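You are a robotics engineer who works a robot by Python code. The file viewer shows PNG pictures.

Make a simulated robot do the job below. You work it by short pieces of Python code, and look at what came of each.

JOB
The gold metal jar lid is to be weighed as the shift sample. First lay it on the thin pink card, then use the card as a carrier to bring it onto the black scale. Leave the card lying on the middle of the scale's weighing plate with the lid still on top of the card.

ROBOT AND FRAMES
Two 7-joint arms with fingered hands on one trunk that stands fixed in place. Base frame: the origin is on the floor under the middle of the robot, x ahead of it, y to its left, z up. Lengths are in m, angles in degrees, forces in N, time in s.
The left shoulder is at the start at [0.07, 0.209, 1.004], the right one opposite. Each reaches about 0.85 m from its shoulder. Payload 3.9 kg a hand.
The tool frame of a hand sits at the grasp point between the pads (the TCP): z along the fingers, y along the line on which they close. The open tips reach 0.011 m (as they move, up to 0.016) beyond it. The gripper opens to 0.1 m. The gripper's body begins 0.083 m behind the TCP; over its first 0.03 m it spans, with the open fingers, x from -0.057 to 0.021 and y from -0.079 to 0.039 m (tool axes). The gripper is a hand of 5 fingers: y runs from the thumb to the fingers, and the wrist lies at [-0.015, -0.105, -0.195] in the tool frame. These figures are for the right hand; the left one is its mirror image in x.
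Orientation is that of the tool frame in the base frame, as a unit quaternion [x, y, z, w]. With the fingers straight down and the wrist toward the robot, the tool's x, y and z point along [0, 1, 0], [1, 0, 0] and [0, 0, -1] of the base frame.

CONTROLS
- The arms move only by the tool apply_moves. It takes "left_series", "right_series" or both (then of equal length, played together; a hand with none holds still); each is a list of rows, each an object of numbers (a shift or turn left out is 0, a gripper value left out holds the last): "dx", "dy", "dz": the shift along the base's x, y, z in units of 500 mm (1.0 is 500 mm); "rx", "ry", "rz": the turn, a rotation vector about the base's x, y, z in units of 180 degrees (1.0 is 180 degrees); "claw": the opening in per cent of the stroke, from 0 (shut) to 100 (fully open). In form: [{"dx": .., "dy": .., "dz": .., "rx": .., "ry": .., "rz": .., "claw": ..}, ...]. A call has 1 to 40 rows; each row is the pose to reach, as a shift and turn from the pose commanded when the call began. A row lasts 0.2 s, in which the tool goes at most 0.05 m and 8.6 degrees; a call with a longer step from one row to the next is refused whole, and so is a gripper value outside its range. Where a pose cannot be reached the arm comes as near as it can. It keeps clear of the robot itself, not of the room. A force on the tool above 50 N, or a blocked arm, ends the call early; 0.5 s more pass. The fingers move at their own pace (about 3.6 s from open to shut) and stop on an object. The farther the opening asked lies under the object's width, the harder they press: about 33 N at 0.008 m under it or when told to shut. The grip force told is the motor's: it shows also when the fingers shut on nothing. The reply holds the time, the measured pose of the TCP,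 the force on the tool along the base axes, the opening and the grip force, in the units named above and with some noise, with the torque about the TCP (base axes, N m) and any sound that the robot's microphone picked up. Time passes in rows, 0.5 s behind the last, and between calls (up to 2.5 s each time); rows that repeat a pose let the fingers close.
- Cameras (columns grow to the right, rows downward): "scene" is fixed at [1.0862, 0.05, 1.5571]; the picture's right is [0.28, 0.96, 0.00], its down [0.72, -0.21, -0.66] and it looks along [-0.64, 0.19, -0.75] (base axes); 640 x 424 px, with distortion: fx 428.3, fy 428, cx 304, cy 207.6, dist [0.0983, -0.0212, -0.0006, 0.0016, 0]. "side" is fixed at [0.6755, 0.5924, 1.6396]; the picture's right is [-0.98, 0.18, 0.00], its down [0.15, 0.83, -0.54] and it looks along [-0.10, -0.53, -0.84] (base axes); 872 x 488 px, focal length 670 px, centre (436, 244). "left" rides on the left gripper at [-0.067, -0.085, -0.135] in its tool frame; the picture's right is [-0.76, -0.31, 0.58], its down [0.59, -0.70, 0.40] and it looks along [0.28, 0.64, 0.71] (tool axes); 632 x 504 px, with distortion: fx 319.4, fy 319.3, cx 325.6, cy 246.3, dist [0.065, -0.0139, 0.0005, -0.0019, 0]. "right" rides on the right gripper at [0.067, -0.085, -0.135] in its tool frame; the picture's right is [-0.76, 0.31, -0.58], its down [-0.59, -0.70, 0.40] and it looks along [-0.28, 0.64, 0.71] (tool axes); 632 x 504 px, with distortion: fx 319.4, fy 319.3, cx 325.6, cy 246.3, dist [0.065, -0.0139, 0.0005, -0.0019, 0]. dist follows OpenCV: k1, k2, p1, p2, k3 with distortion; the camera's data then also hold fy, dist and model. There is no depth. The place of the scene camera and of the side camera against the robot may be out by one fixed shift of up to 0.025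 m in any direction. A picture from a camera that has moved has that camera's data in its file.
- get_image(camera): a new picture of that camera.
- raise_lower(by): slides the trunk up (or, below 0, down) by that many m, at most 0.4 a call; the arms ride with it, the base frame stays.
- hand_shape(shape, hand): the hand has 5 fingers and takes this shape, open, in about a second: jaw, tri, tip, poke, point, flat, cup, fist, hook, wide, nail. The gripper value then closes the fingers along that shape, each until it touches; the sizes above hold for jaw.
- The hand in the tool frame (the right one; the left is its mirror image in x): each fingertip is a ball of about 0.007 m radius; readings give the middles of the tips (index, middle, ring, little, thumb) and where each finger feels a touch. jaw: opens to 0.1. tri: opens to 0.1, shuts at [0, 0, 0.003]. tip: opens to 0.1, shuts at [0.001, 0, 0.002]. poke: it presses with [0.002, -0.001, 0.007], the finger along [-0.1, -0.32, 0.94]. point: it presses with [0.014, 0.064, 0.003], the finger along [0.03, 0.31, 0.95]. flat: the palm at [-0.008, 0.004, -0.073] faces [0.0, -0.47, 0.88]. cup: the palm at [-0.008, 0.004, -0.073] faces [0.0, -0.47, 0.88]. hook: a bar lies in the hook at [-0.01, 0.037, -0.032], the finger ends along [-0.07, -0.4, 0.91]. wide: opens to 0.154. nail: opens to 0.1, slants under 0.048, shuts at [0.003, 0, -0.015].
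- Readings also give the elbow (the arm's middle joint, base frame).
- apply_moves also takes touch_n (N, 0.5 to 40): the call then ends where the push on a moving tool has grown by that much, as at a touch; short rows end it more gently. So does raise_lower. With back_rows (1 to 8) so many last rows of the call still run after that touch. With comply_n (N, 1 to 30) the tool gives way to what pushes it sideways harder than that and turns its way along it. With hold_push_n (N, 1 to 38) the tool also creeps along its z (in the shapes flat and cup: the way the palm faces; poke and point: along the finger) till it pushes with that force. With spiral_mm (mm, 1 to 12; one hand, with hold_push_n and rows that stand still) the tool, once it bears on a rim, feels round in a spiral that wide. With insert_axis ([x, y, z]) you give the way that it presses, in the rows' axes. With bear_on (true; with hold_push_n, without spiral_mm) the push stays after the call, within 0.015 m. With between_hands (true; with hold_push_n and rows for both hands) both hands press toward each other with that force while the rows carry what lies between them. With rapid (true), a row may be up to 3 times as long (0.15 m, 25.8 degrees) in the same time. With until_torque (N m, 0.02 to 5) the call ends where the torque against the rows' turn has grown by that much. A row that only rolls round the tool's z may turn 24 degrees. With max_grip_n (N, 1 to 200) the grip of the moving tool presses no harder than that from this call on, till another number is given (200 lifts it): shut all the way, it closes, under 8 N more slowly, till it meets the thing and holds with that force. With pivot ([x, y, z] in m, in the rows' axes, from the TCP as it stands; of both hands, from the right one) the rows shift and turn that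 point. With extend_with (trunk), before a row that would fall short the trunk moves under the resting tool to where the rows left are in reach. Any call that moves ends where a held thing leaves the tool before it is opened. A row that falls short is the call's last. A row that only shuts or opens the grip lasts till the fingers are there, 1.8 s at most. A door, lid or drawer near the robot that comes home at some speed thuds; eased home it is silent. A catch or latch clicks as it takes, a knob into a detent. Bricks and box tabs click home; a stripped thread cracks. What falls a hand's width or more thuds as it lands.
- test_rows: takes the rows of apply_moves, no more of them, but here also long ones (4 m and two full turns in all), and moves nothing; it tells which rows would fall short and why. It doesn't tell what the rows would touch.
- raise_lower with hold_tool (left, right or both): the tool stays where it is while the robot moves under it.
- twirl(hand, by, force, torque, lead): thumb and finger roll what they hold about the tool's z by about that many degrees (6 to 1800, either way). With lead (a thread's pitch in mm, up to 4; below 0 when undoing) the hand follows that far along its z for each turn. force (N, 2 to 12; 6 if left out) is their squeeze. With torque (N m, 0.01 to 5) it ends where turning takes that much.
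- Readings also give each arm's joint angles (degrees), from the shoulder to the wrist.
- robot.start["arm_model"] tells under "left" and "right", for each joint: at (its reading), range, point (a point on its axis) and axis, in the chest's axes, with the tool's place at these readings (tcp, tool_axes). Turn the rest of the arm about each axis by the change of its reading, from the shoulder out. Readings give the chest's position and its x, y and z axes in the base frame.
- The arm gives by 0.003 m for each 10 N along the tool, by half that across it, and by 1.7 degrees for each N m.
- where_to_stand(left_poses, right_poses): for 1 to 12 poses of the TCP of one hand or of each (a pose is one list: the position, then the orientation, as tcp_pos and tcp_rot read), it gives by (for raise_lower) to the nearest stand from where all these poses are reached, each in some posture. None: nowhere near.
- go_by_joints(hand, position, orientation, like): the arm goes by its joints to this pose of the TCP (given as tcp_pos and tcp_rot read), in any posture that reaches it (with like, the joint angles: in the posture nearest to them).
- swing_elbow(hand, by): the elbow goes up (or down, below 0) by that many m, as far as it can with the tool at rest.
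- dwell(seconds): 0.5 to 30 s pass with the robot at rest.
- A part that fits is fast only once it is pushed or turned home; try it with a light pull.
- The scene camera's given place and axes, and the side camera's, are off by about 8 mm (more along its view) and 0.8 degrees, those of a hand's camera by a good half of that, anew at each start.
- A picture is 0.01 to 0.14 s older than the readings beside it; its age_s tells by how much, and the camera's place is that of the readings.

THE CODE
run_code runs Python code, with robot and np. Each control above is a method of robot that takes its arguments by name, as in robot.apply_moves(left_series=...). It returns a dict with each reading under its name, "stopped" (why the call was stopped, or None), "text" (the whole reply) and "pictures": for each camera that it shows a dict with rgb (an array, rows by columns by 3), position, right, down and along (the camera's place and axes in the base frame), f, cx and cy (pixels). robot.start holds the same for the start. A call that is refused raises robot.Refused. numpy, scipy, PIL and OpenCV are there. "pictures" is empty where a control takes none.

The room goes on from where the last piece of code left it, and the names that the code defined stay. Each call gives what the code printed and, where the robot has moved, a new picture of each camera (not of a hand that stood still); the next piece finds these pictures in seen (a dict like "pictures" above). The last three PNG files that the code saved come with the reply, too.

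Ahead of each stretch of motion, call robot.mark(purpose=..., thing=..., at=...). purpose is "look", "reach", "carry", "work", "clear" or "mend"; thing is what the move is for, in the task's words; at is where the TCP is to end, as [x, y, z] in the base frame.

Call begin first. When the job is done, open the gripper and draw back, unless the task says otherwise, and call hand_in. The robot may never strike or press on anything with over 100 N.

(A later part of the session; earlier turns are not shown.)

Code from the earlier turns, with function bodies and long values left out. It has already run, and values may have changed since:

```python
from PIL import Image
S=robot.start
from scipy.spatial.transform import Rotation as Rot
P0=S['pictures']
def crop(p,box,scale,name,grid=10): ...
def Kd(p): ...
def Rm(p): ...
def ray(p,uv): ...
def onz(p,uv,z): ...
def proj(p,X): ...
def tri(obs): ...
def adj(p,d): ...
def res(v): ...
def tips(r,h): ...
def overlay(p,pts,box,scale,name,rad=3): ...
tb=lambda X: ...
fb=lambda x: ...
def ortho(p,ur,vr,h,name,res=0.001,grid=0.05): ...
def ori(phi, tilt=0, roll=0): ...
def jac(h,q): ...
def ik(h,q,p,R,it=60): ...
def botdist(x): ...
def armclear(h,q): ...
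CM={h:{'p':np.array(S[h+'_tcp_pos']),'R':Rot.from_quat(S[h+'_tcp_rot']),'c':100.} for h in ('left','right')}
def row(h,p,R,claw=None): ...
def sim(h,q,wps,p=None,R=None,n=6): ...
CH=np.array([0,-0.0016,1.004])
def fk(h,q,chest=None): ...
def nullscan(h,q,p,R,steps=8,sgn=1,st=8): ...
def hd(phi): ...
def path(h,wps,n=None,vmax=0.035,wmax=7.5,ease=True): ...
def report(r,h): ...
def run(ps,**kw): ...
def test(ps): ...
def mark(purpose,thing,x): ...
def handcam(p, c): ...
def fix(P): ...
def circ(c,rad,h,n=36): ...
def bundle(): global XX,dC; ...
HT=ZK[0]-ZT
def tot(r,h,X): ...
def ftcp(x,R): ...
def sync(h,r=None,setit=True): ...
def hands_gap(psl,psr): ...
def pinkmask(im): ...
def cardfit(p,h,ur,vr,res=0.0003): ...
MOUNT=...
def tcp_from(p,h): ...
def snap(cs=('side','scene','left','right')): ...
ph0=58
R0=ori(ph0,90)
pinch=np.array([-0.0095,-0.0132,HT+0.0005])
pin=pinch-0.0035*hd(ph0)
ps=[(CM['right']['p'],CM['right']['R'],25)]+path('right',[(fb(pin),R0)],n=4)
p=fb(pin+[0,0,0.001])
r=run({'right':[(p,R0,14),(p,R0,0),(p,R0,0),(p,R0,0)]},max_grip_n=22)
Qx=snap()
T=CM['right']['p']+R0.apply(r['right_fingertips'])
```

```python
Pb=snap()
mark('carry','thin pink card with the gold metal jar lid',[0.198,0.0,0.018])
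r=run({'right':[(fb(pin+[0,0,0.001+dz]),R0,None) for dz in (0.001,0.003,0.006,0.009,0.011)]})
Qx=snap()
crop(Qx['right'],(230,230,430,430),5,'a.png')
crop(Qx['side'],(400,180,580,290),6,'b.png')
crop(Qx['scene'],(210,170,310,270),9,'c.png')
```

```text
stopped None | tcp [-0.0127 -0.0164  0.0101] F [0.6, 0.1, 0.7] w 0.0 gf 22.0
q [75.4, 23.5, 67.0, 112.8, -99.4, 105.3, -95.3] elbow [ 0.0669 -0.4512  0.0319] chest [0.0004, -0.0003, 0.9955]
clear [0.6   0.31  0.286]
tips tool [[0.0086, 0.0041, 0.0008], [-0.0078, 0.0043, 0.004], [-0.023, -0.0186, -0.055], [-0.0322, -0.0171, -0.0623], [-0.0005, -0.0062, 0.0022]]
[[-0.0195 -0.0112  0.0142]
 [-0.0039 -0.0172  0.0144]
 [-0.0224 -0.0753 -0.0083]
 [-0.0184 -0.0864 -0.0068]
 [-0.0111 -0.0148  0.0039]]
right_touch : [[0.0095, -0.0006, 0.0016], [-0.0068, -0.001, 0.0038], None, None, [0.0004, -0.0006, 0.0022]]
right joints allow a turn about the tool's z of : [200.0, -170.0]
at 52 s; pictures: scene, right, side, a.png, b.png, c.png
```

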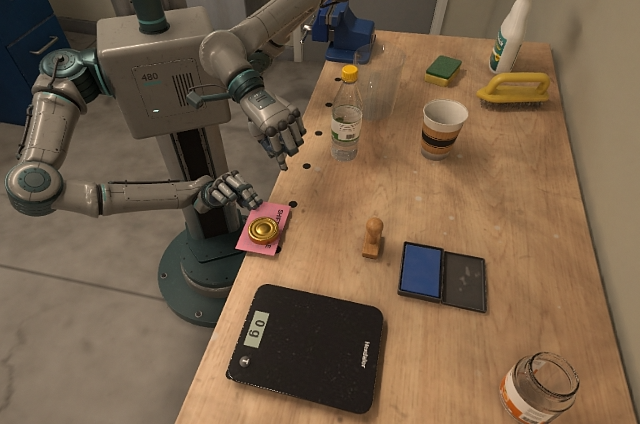

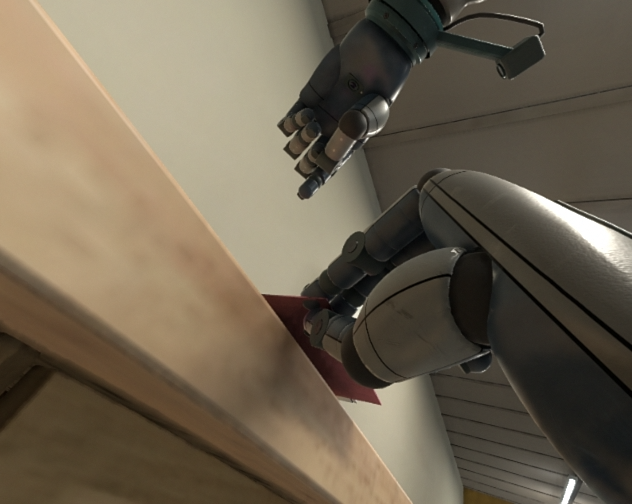

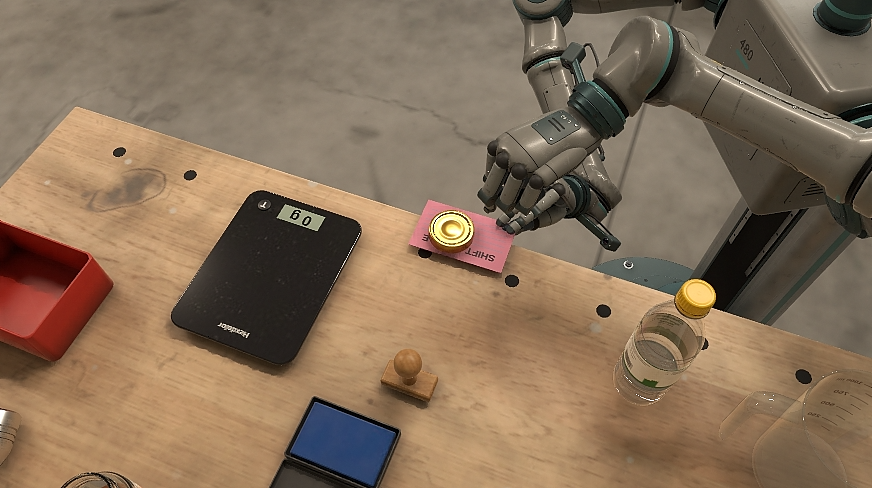

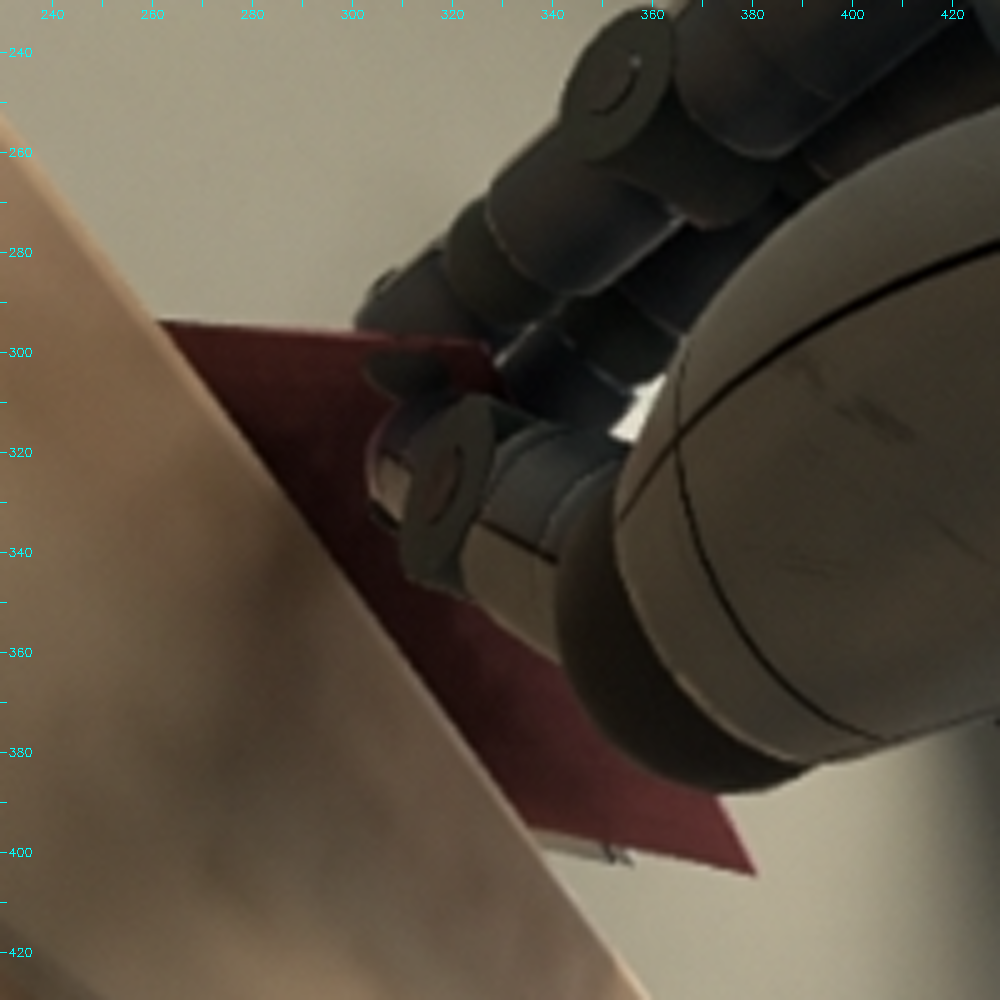

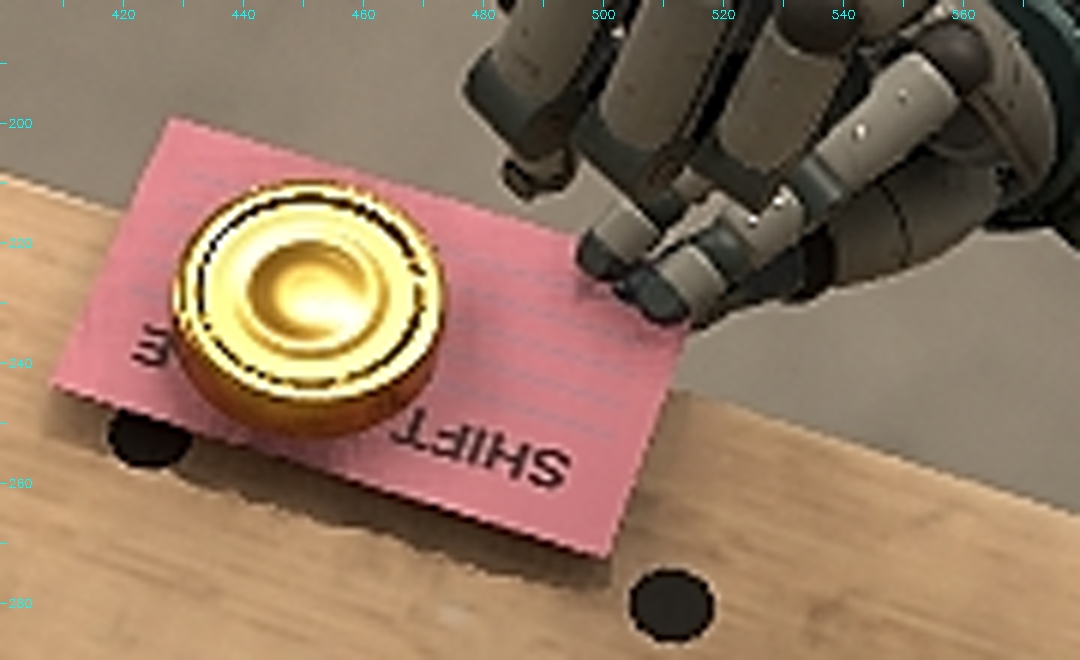

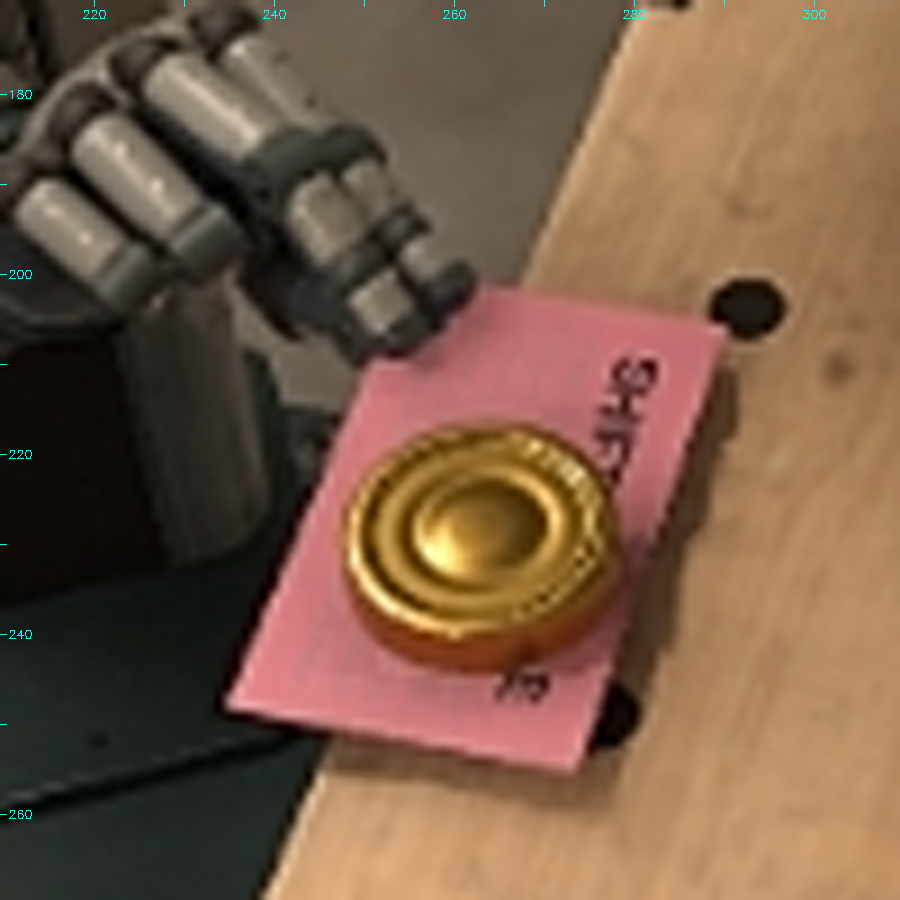

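```python
ph1=100;R1=ori(ph1,90)
pl=np.array([0.198,-0.004,0.024])
wps=[(fb([0.0,-0.016,0.028]),ori(60,90)),(fb([0.05,-0.016,0.036]),ori(70,90)),(fb([0.17,-0.008,0.034]),ori(95,90)),(fb(pl),R1)]
sim('right',r['right_joint angles'],wps+[(fb([0.198,-0.004,0.016]),R1)])
ps={'right':path('right',wps,vmax=0.016,wmax=3.5)}
t=robot.test_rows(right_series=[row('right',*w) for w in ps['right']+[(fb([0.198,-0.004,0.015]),R1)]])['text'].split('\n')[0];print(len(ps['right']),t)
if t.startswith('every'):
    mark('carry','thin pink card with the gold metal jar lid',[0.198,-0.004,0.0175])
    r=run(ps)
    Qx=snap()
    crop(Qx['right'],(180,200,430,450),4,'a.png')
    crop(Qx['side'],(240,130,420,300),6,'b.png')
    crop(Qx['left'],(470,70,632,250),6,'c.png')
```

```text
[-0.    -0.016  0.028] [ 80.  26.  67. 114. -96. 102. -91.] 0.0 elbow [ 0.075 -0.461  0.052] [0.601 0.311 0.287]
[ 0.05  -0.016  0.036] [ 89.  31.  60. 110. -95.  91. -65.] 0.0 elbow [ 0.084 -0.487  0.094] [0.606 0.327 0.302]
[ 0.17  -0.008  0.034] [  94.   24.   49.   71. -117.   90.   -6.] 0.0 elbow [ 0.08  -0.456  0.115] [0.603 0.39  0.365]
[ 0.198 -0.004  0.024] [  90.   18.   47.   54. -123.   97.    5.] 0.0 elbow [ 0.072 -0.425  0.093] [0.587 0.511 0.482]
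[ 0.198 -0.004  0.016] [  89.   17.   47.   52. -123.   97.    5.] 0.0 elbow [ 0.07  -0.422  0.087] [0.585 0.537 0.508]
19 every row is in reach
stopped None | tcp [ 0.1976 -0.004   0.0241] F [0.4, -0.1, 0.1] w 0.0 gf 22.2
q [90.3, 17.6, 45.8, 53.7, -122.5, 97.3, 4.6] elbow [ 0.0708 -0.4241  0.0926] chest [0.0004, -0.0003, 0.9955]
clear [0.586 0.537 0.508]
tips tool [[0.0088, 0.002, 0.0015], [-0.0089, 0.0031, 0.0041], [-0.023, -0.0186, -0.055], [-0.0322, -0.0171, -0.0623], [-0.0003, -0.0072, 0.0031]]
[[ 0.1887 -0.004   0.0261]
 [ 0.2057  0.0016  0.0272]
 [ 0.23   -0.0541  0.0057]
 [ 0.2403 -0.0597  0.0072]
 [ 0.1974 -0.0009  0.0169]]
right_touch : [[0.0089, -0.001, 0.0007], [-0.0091, -0.0009, 0.0042], None, None, [0.0005, -0.0025, 0.0037]]
right joints allow a turn about the tool's z of : [230.0, -30.0]
at 56 s; pictures: scene, right, side, a.png, b.png, c.png
```

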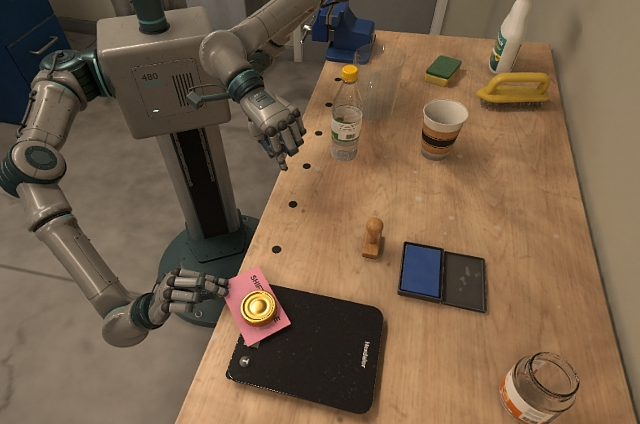

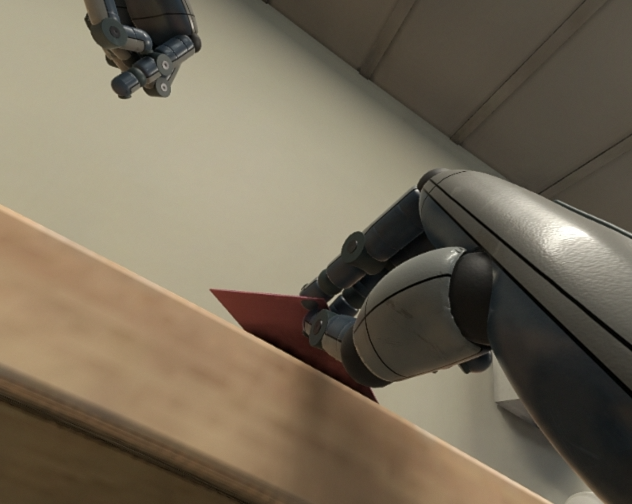

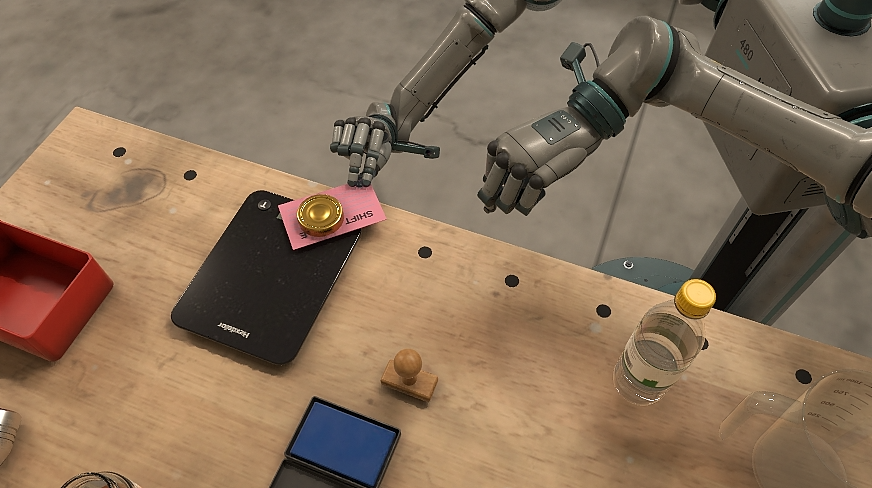

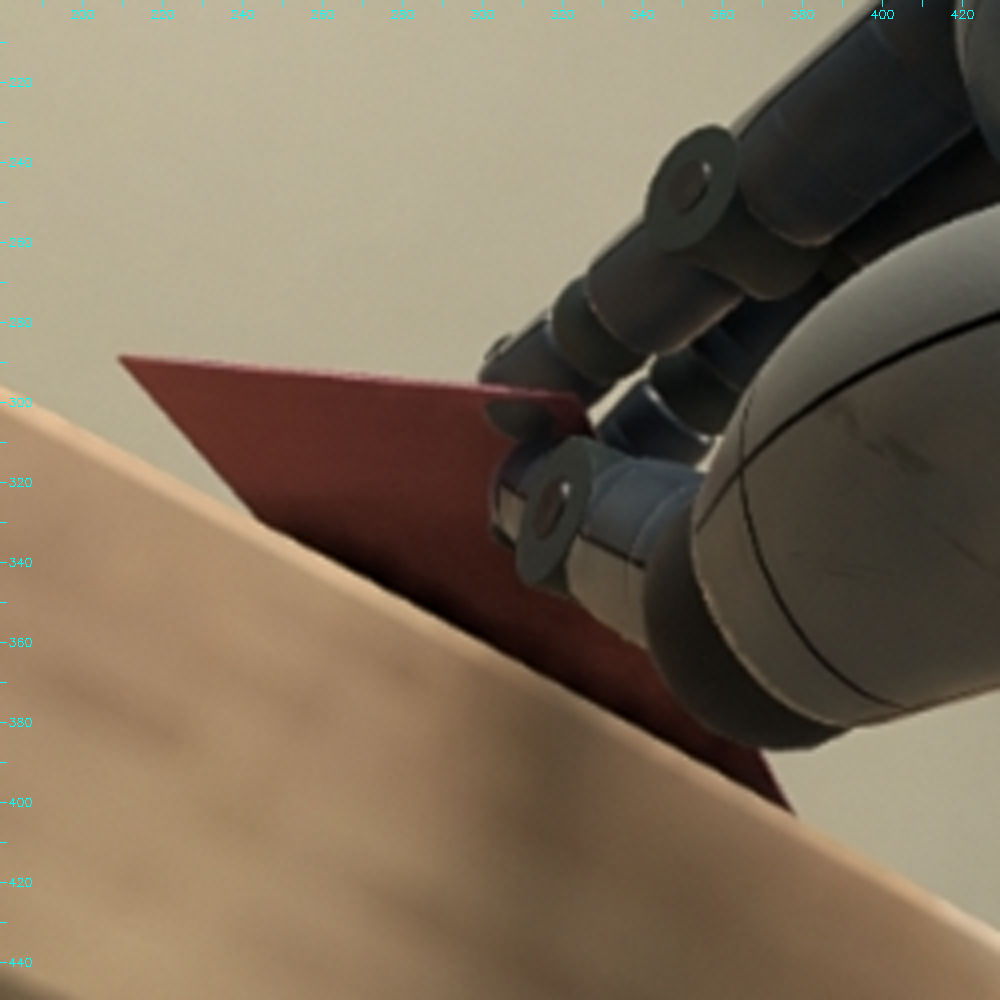

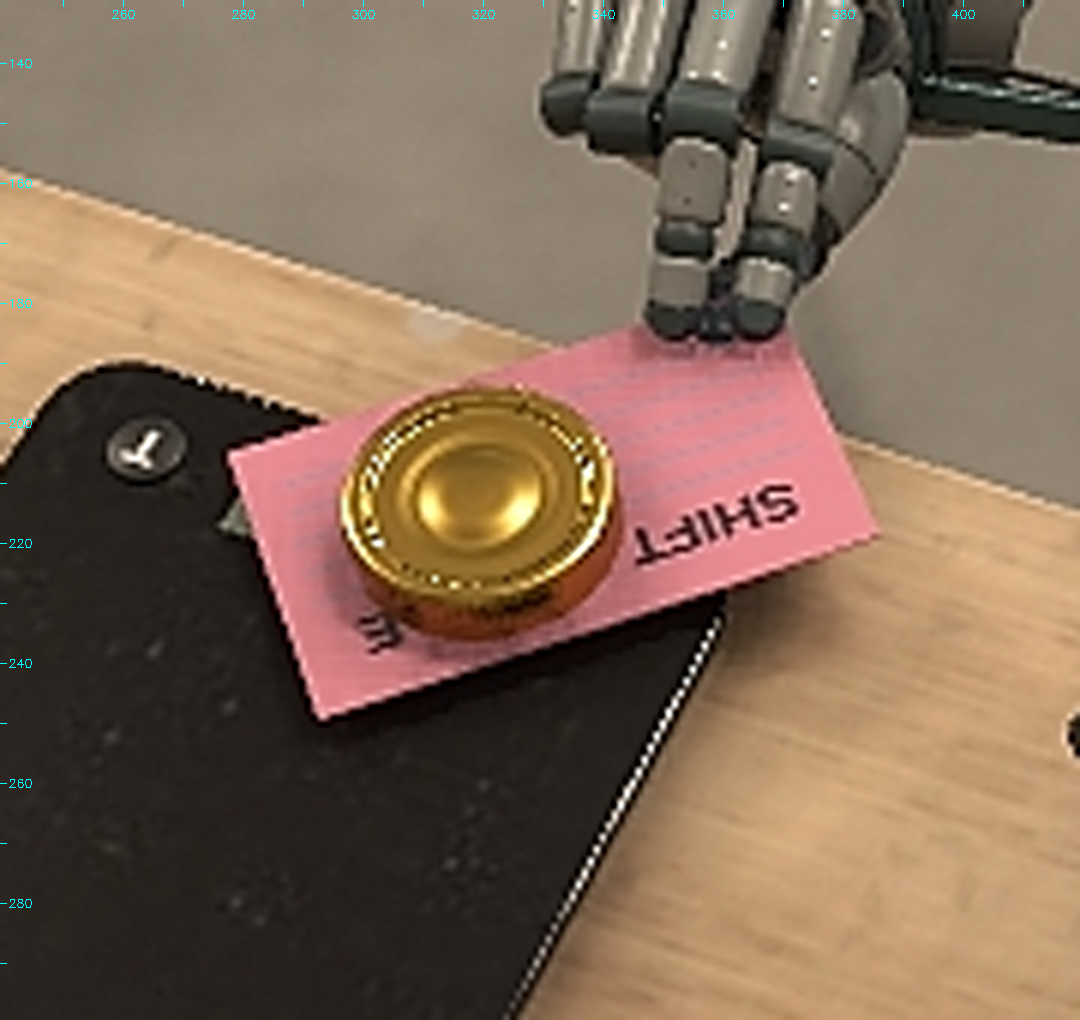

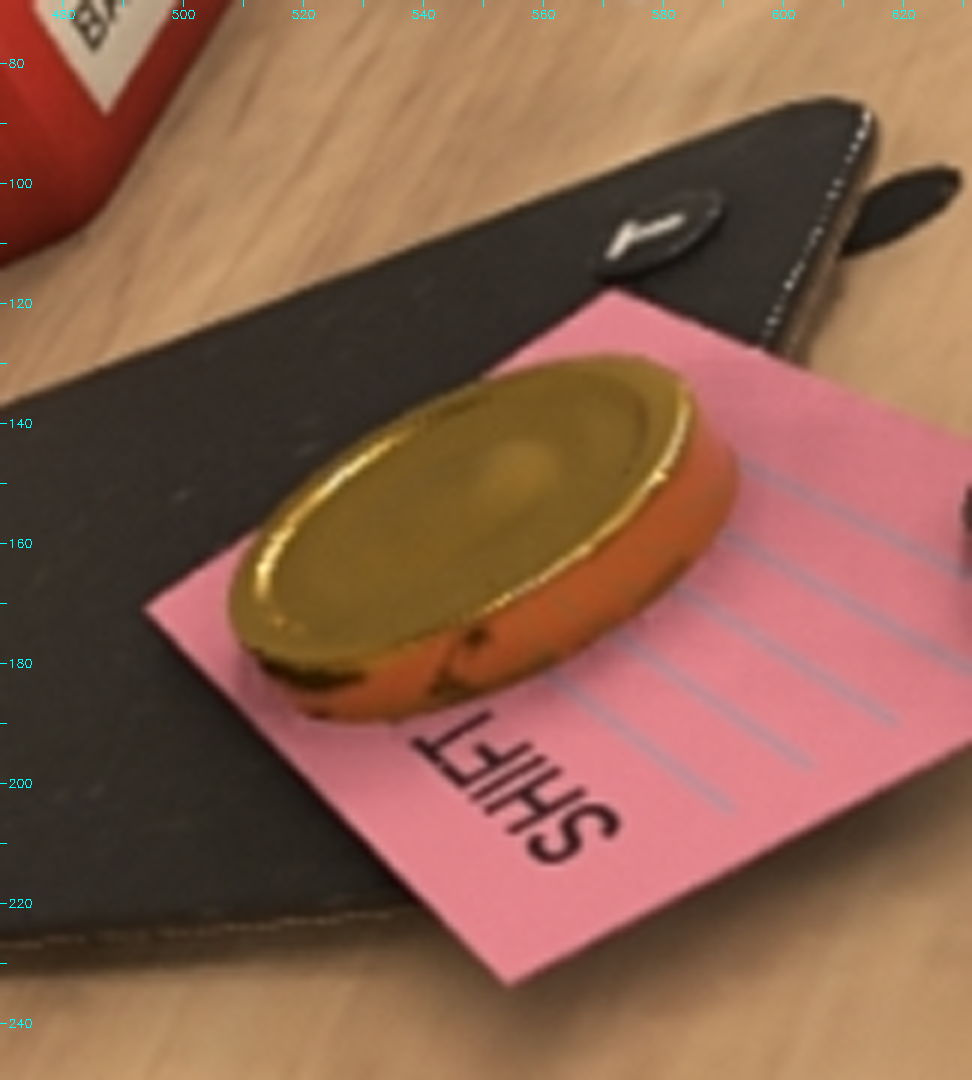

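```python
crop(Qx['scene'],(205,255,305,375),8,'b.png')
for n,a,b,c in (('nr',(277,204.5),(571.3,116.8),(249.5,346.5)),('fr',(292.8,249.3),(493.3,170.5),(291.3,322.5)),('fl',(386,218.2),(554.3,233.7),(259.3,266.7))):
    X,e=tri([(Qx['side'],a),(Qx['left'],b),(Qx['scene'],c)]);print(n,tb(X),e)
print('T',tb(tri([(Qx['side'],(263.8,204.2)),(Qx['left'],(578,107.5))])[0]))
ortho(Qx['side'],(0.12,0.35),(-0.03,0.17),0.0225,'a.png',res=0.00023,grid=0.01)
```

```text
nr [0.2832 0.0705 0.0236] [0.0016, 0.0008, 0.0019]
fr [0.2304 0.1252 0.0242] [0.0008, 0.0008, 0.0001]
fl [0.139  0.0393 0.0219] [0.0023, 0.0008, 0.0022]
T [0.3033 0.072  0.0184]
at 56 s; pictures: b.png, a.png
```

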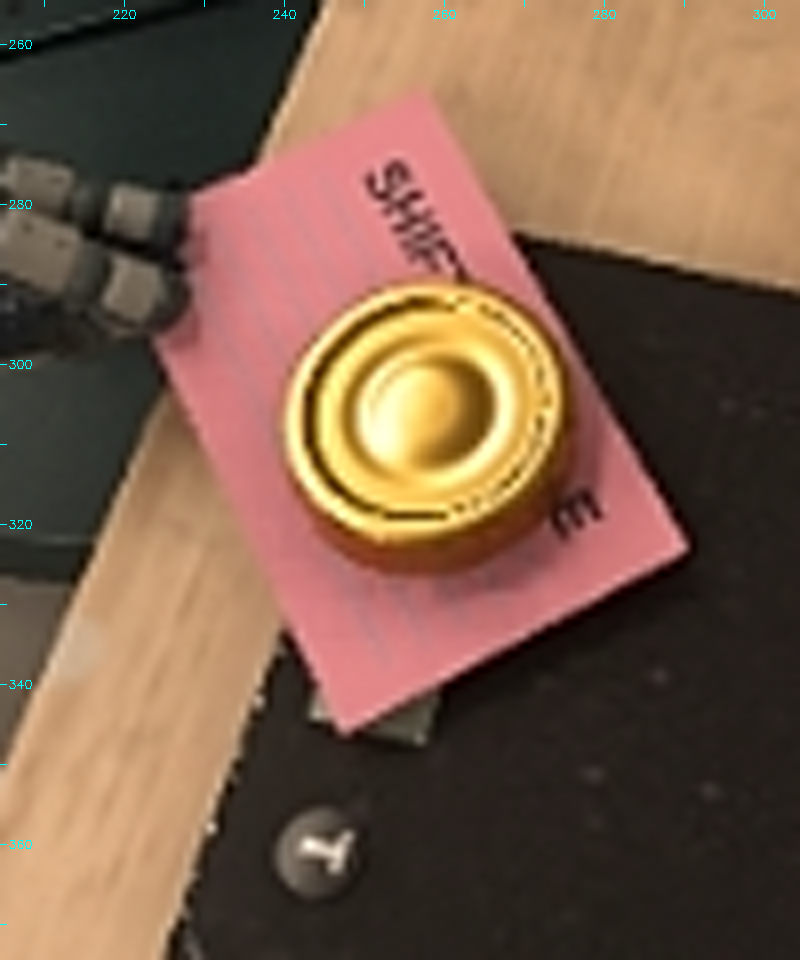

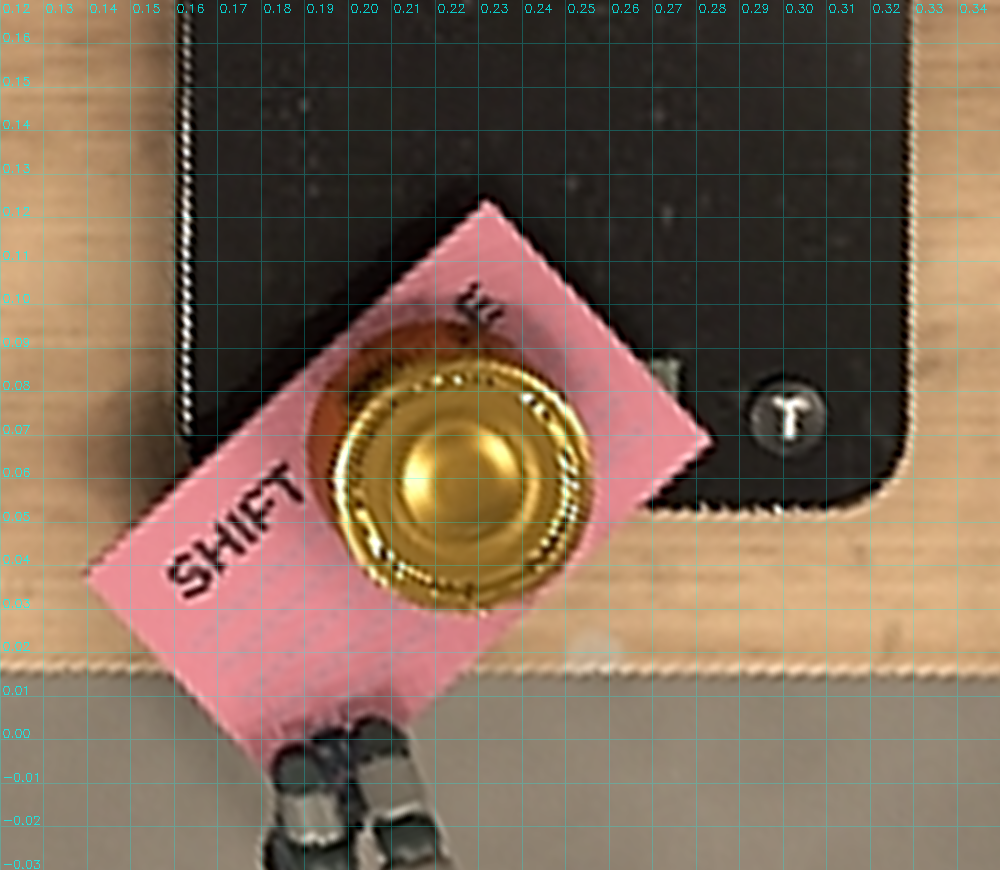

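```python
pl=np.array([0.202,-0.004])
mark('carry','thin pink card with the gold metal jar lid',[*pl,0.0175])
r=run({'right':[(fb([0.200,-0.004,0.0225]),R1,None),(fb([*pl,0.0205]),R1,None),(fb([*pl,0.0188]),R1,None),(fb([*pl,0.0177]),R1,None)]})
Qx=snap()
crop(Qx['right'],(180,200,430,450),4,'a.png')
crop(Qx['left'],(470,70,632,250),6,'c.png')
o,v=ray(Qx['right'],(317,327));o=tot(r,'right',o);v=R1.inv().apply(v);print('thumb IP',o+v*(0.009-o[0])/v[0])
```

```text
stopped None | tcp [ 0.2016 -0.0044  0.0177] F [-0.7, 0.6, 0.2] w 0.0 gf 21.9
q [88.8, 16.5, 45.5, 50.7, -122.8, 98.4, 5.3] elbow [ 0.0702 -0.4203  0.0898] chest [0.0004, -0.0003, 0.9955]
clear [0.583 0.54  0.512]
tips tool [[0.0085, 0.0045, 0.0014], [-0.0089, 0.0031, 0.0041], [-0.023, -0.0186, -0.055], [-0.0322, -0.0171, -0.0623], [-0.0002, -0.006, 0.0029]]
[[ 0.193  -0.0044  0.0222]
 [ 0.2097  0.0012  0.0208]
 [ 0.2338 -0.0546 -0.0009]
 [ 0.2441 -0.0602  0.0007]
 [ 0.2013 -0.0015  0.0117]]
right_touch : [[0.0087, -0.0012, 0.0005], [-0.0089, -0.0009, 0.0045], None, None, [0.0007, -0.0014, 0.0028]]
right joints allow a turn about the tool's z of : [230.0, -30.0]
thumb IP [ 0.009  -0.0227 -0.0161]
at 58 s; pictures: scene, right, side, a.png, c.png
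```

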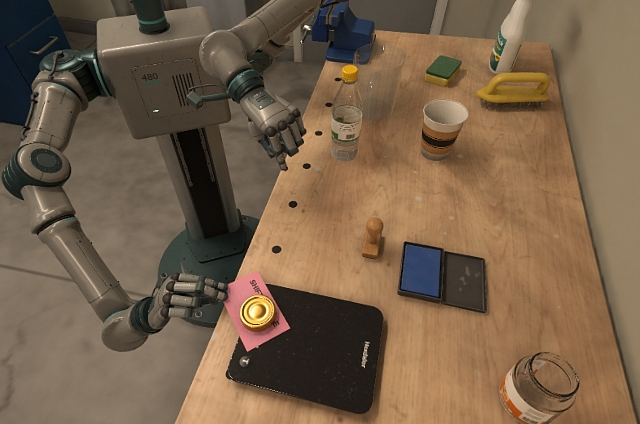

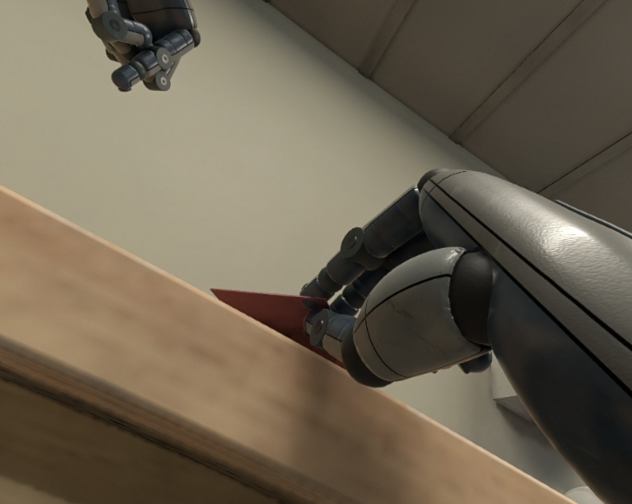

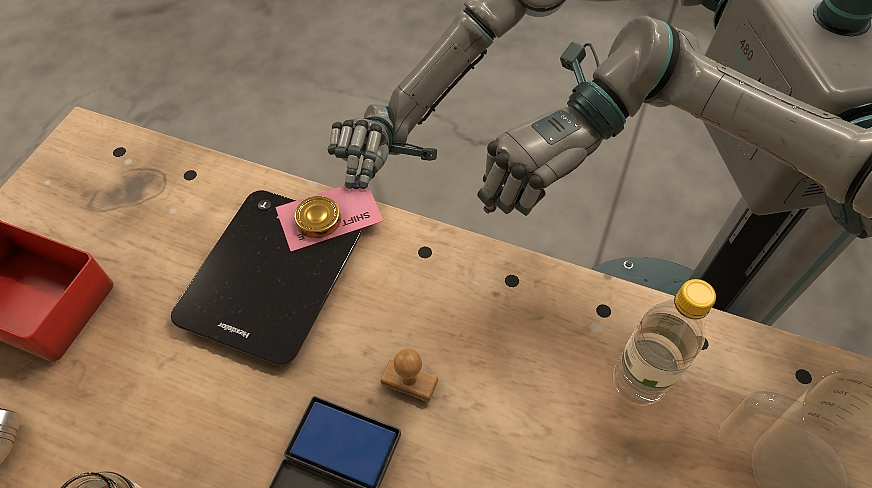

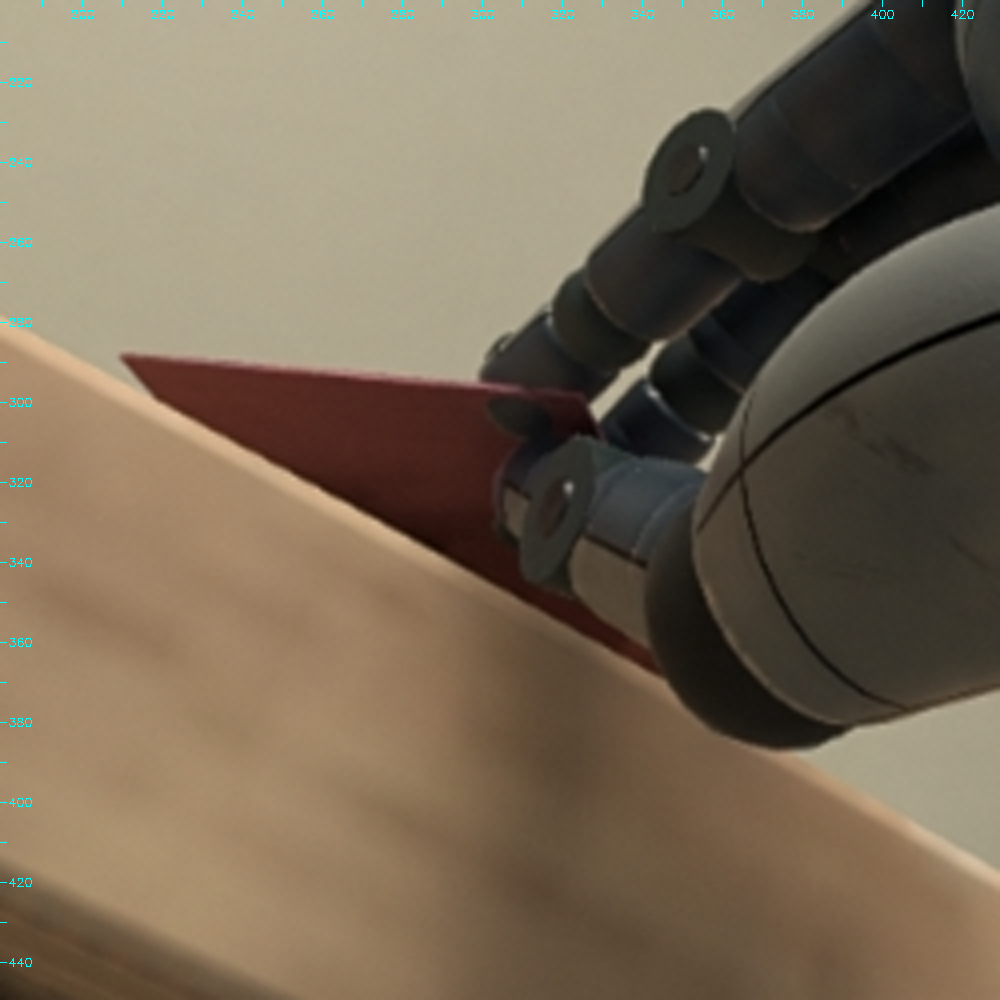

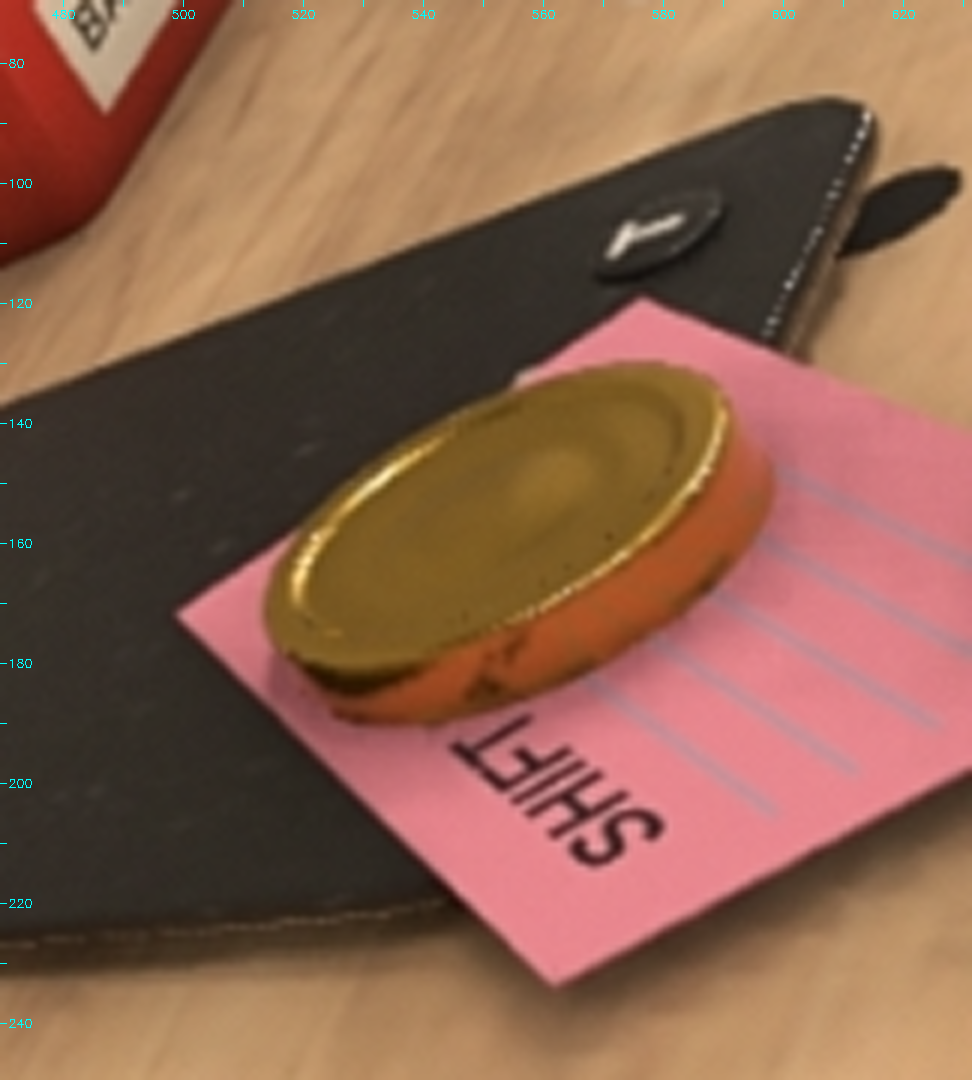

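```python
mark('clear','thin pink card',[0.21,-0.07,0.012])
p=fb([0.2022,-0.0056,0.0205])
r=run({'right':[(fb([*pl,0.0179]),R1,13),(fb([0.2021,-0.0046,0.0190]),R1,13),(p,R1,13),(p,R1,13)]})
Qx=snap()
crop(Qx['right'],(180,200,430,450),4,'a.png')
crop(Qx['left'],(470,70,632,250),6,'c.png')
HS=0.0162
for c in ('side','scene'): cardfit(Qx[c],HS,(0.12,0.35),(-0.04,0.17))
```

```text
stopped None | tcp [ 0.2025 -0.0073  0.021 ] F [-0.6, -1.0, 0.9] w 0.0134 gf 0.0
q [89.4, 16.9, 45.4, 51.2, -122.7, 98.1, 5.5] elbow [ 0.0695 -0.4237  0.0905] chest [0.0001, -0.0004, 0.9955]
clear [0.584 0.542 0.514]
tips tool [[0.0088, 0.0133, 0.0045], [-0.0095, 0.0139, 0.0042], [-0.024, -0.0161, -0.0411], [-0.0333, -0.0166, -0.0487], [0.0001, -0.0153, 0.0032]]
[[ 0.193  -0.0044  0.0343]
 [ 0.2111 -0.0015  0.0349]
 [ 0.2334 -0.0436  0.005 ]
 [ 0.2438 -0.0495  0.0045]
 [ 0.2019 -0.0042  0.0057]]
right_touch : [None, None, None, None, [0.0005, -0.0236, 0.0056]]
right joints allow a turn about the tool's z of : [230.0, -30.0]
centre [215.3  54.2] size [128.7  79. ] ang 44.3 [[141.6999969482422, 37.5], [196.8000030517578, -19.0], [288.8999938964844, 70.9000015258789], [233.8000030517578, 127.4000015258789]]
centre [215.   53.9] size [129.4  78.5] ang 44.4 [[141.3000030517578, 36.599998474121094], [196.3000030517578, -19.399999618530273], [288.6000061035156, 71.19999694824219], [233.6999969482422, 127.30000305175781]]
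at 60 s; pictures: scene, right, side, a.png, c.png
```

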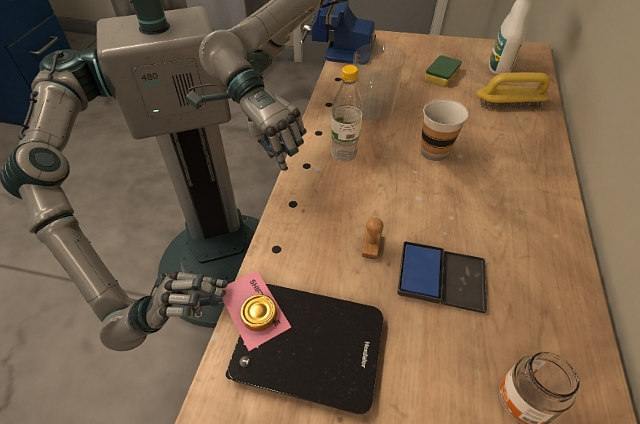

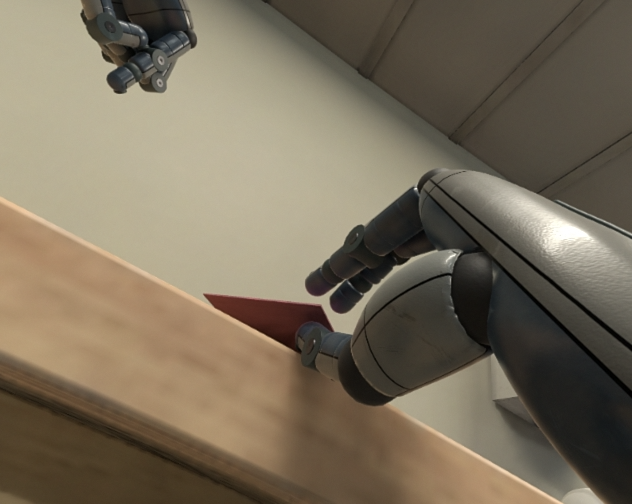

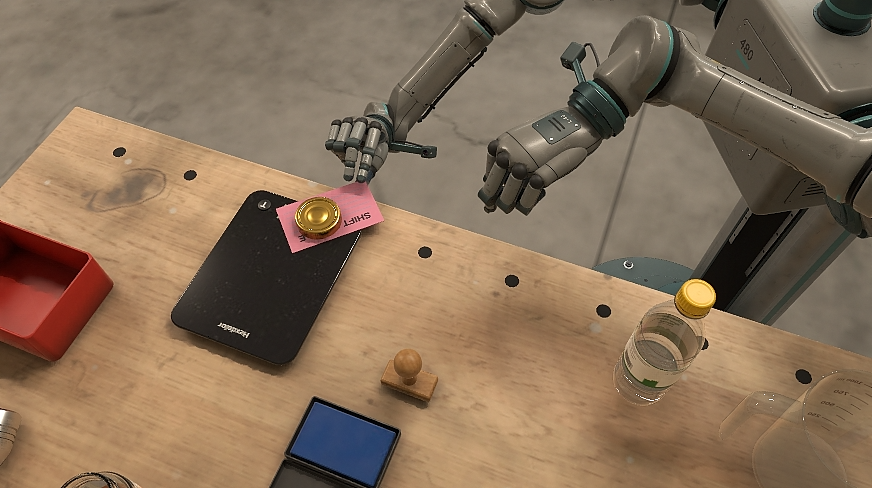

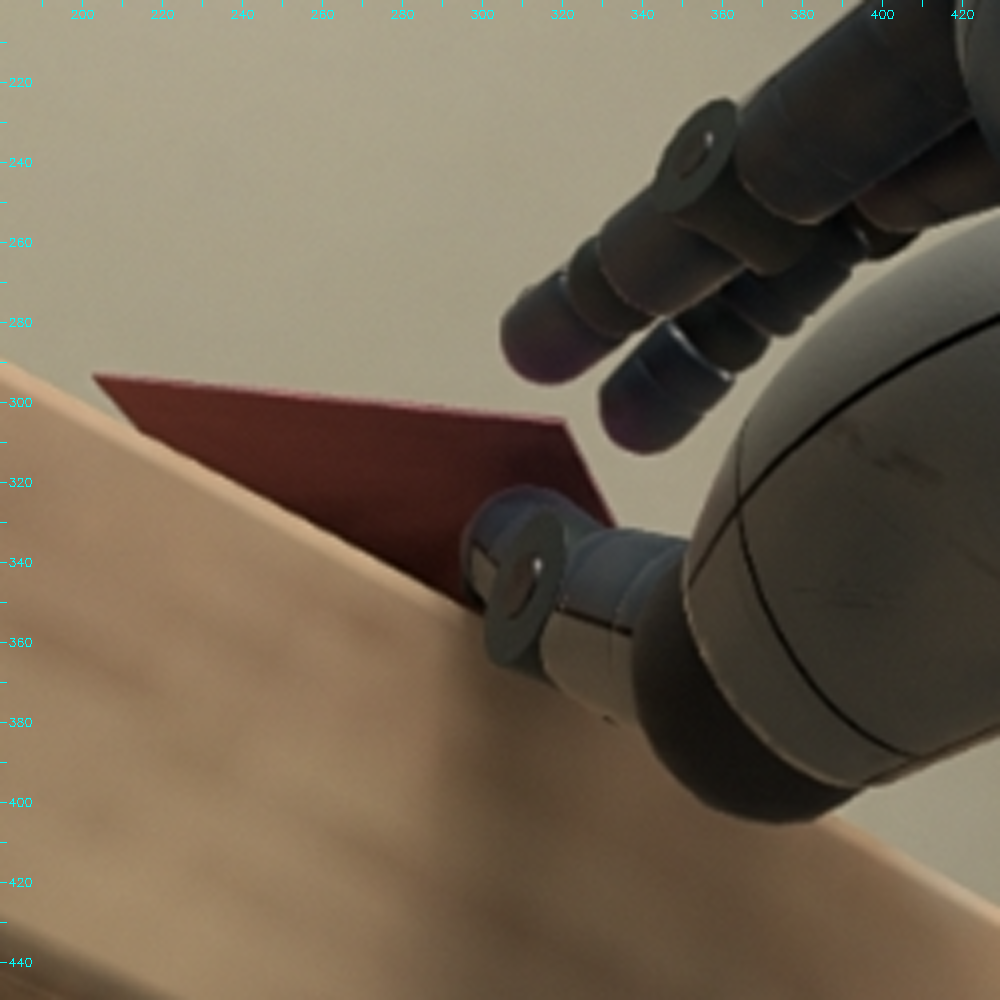

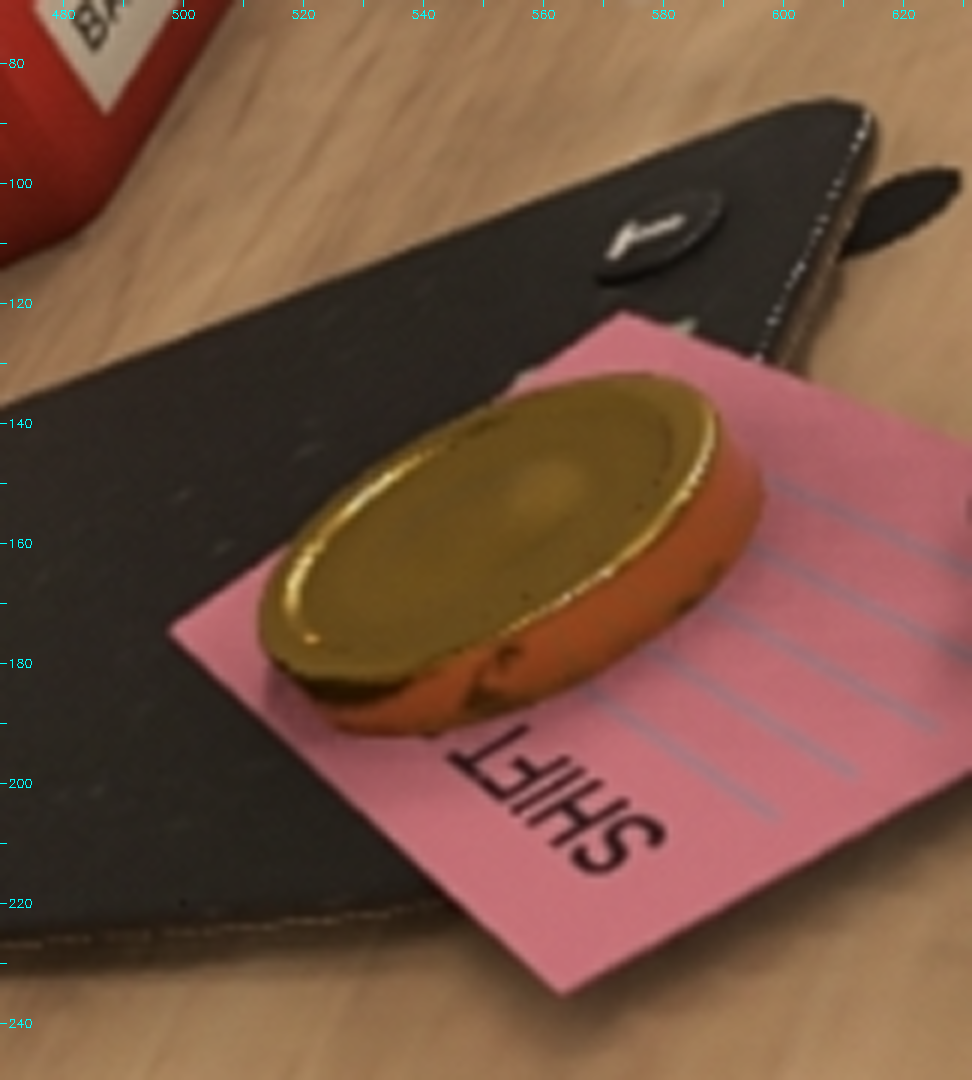

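```python
qL=r['left_joint angles'];CH[:]=r['chest position']
F2=np.array([0.180,0.060]);D2=np.array([0.034,0.112])
for ph in (30,45,60):
    Rf=ori(ph,36,-3);print(ph)
    q=sim('left',qL,[(ftcp([0.15,0.06,0.075],Rf),Rf),(ftcp([*F2,0.022],Rf),Rf),(ftcp([*(F2+D2),0.022],Rf),Rf)])
ortho(Qx['side'],(0.12,0.35),(-0.03,0.17),HS,'a.png',res=0.00023,grid=0.01)
Q0=fix(P0)
ortho(Q0['side'],(0.14,0.36),(0.03,0.29),HS,'b.png',res=0.0003,grid=0.01)
ortho(Q0['scene'],(0.14,0.36),(0.03,0.29),HS,'c.png',res=0.0003,grid=0.01)
```

```text
30
[0.1473 0.0622 0.0739] [ 130.   41.   53.  109. -129.  -59.  116.] 0.0 elbow [-0.346  0.088  0.25 ] [0.12  0.064 0.2  ]
[0.1773 0.0622 0.0209] [ 122.   35.   53.  103. -137.  -59.  123.] 0.0002 elbow [-0.307  0.085  0.228] [0.081 0.051 0.212]
[0.2113 0.1742 0.0209] [ 117.   34.   49.   82. -142.  -36.  111.] 0.0 elbow [-0.296  0.086  0.212] [0.069 0.021 0.219]
45
[0.1468 0.0614 0.0739] [ 133.   29.   51.  106. -115.  -78.  132.] 0.0 elbow [-0.306  0.053  0.278] [0.115 0.095 0.206]
[0.1768 0.0614 0.0209] [ 125.   23.   49.   99. -120.  -77.  137.] 0.0002 elbow [-0.267  0.046  0.253] [0.087 0.082 0.262]
[0.2108 0.1734 0.0209] [ 119.   25.   46.   80. -128.  -56.  123.] 0.0 elbow [-0.264  0.06   0.227] [0.066 0.054 0.259]
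60
[0.1466 0.0606 0.0739] [134.  16.  48.  98. -97. -92. 143.] 0.0 elbow [-0.265  0.008  0.294] [0.136 0.133 0.212]
[0.1766 0.0606 0.0209] [ 126.   11.   47.   91. -101.  -90.  146.] 0.0002 elbow [-0.228 -0.001  0.263] [0.123 0.123 0.308]
[0.2106 0.1726 0.0209] [ 118.   14.   44.   73. -111.  -72.  131.] 0.0 elbow [-0.225  0.024  0.229] [0.09  0.09  0.306]
at 60 s; pictures: a.png, b.png, c.png
```

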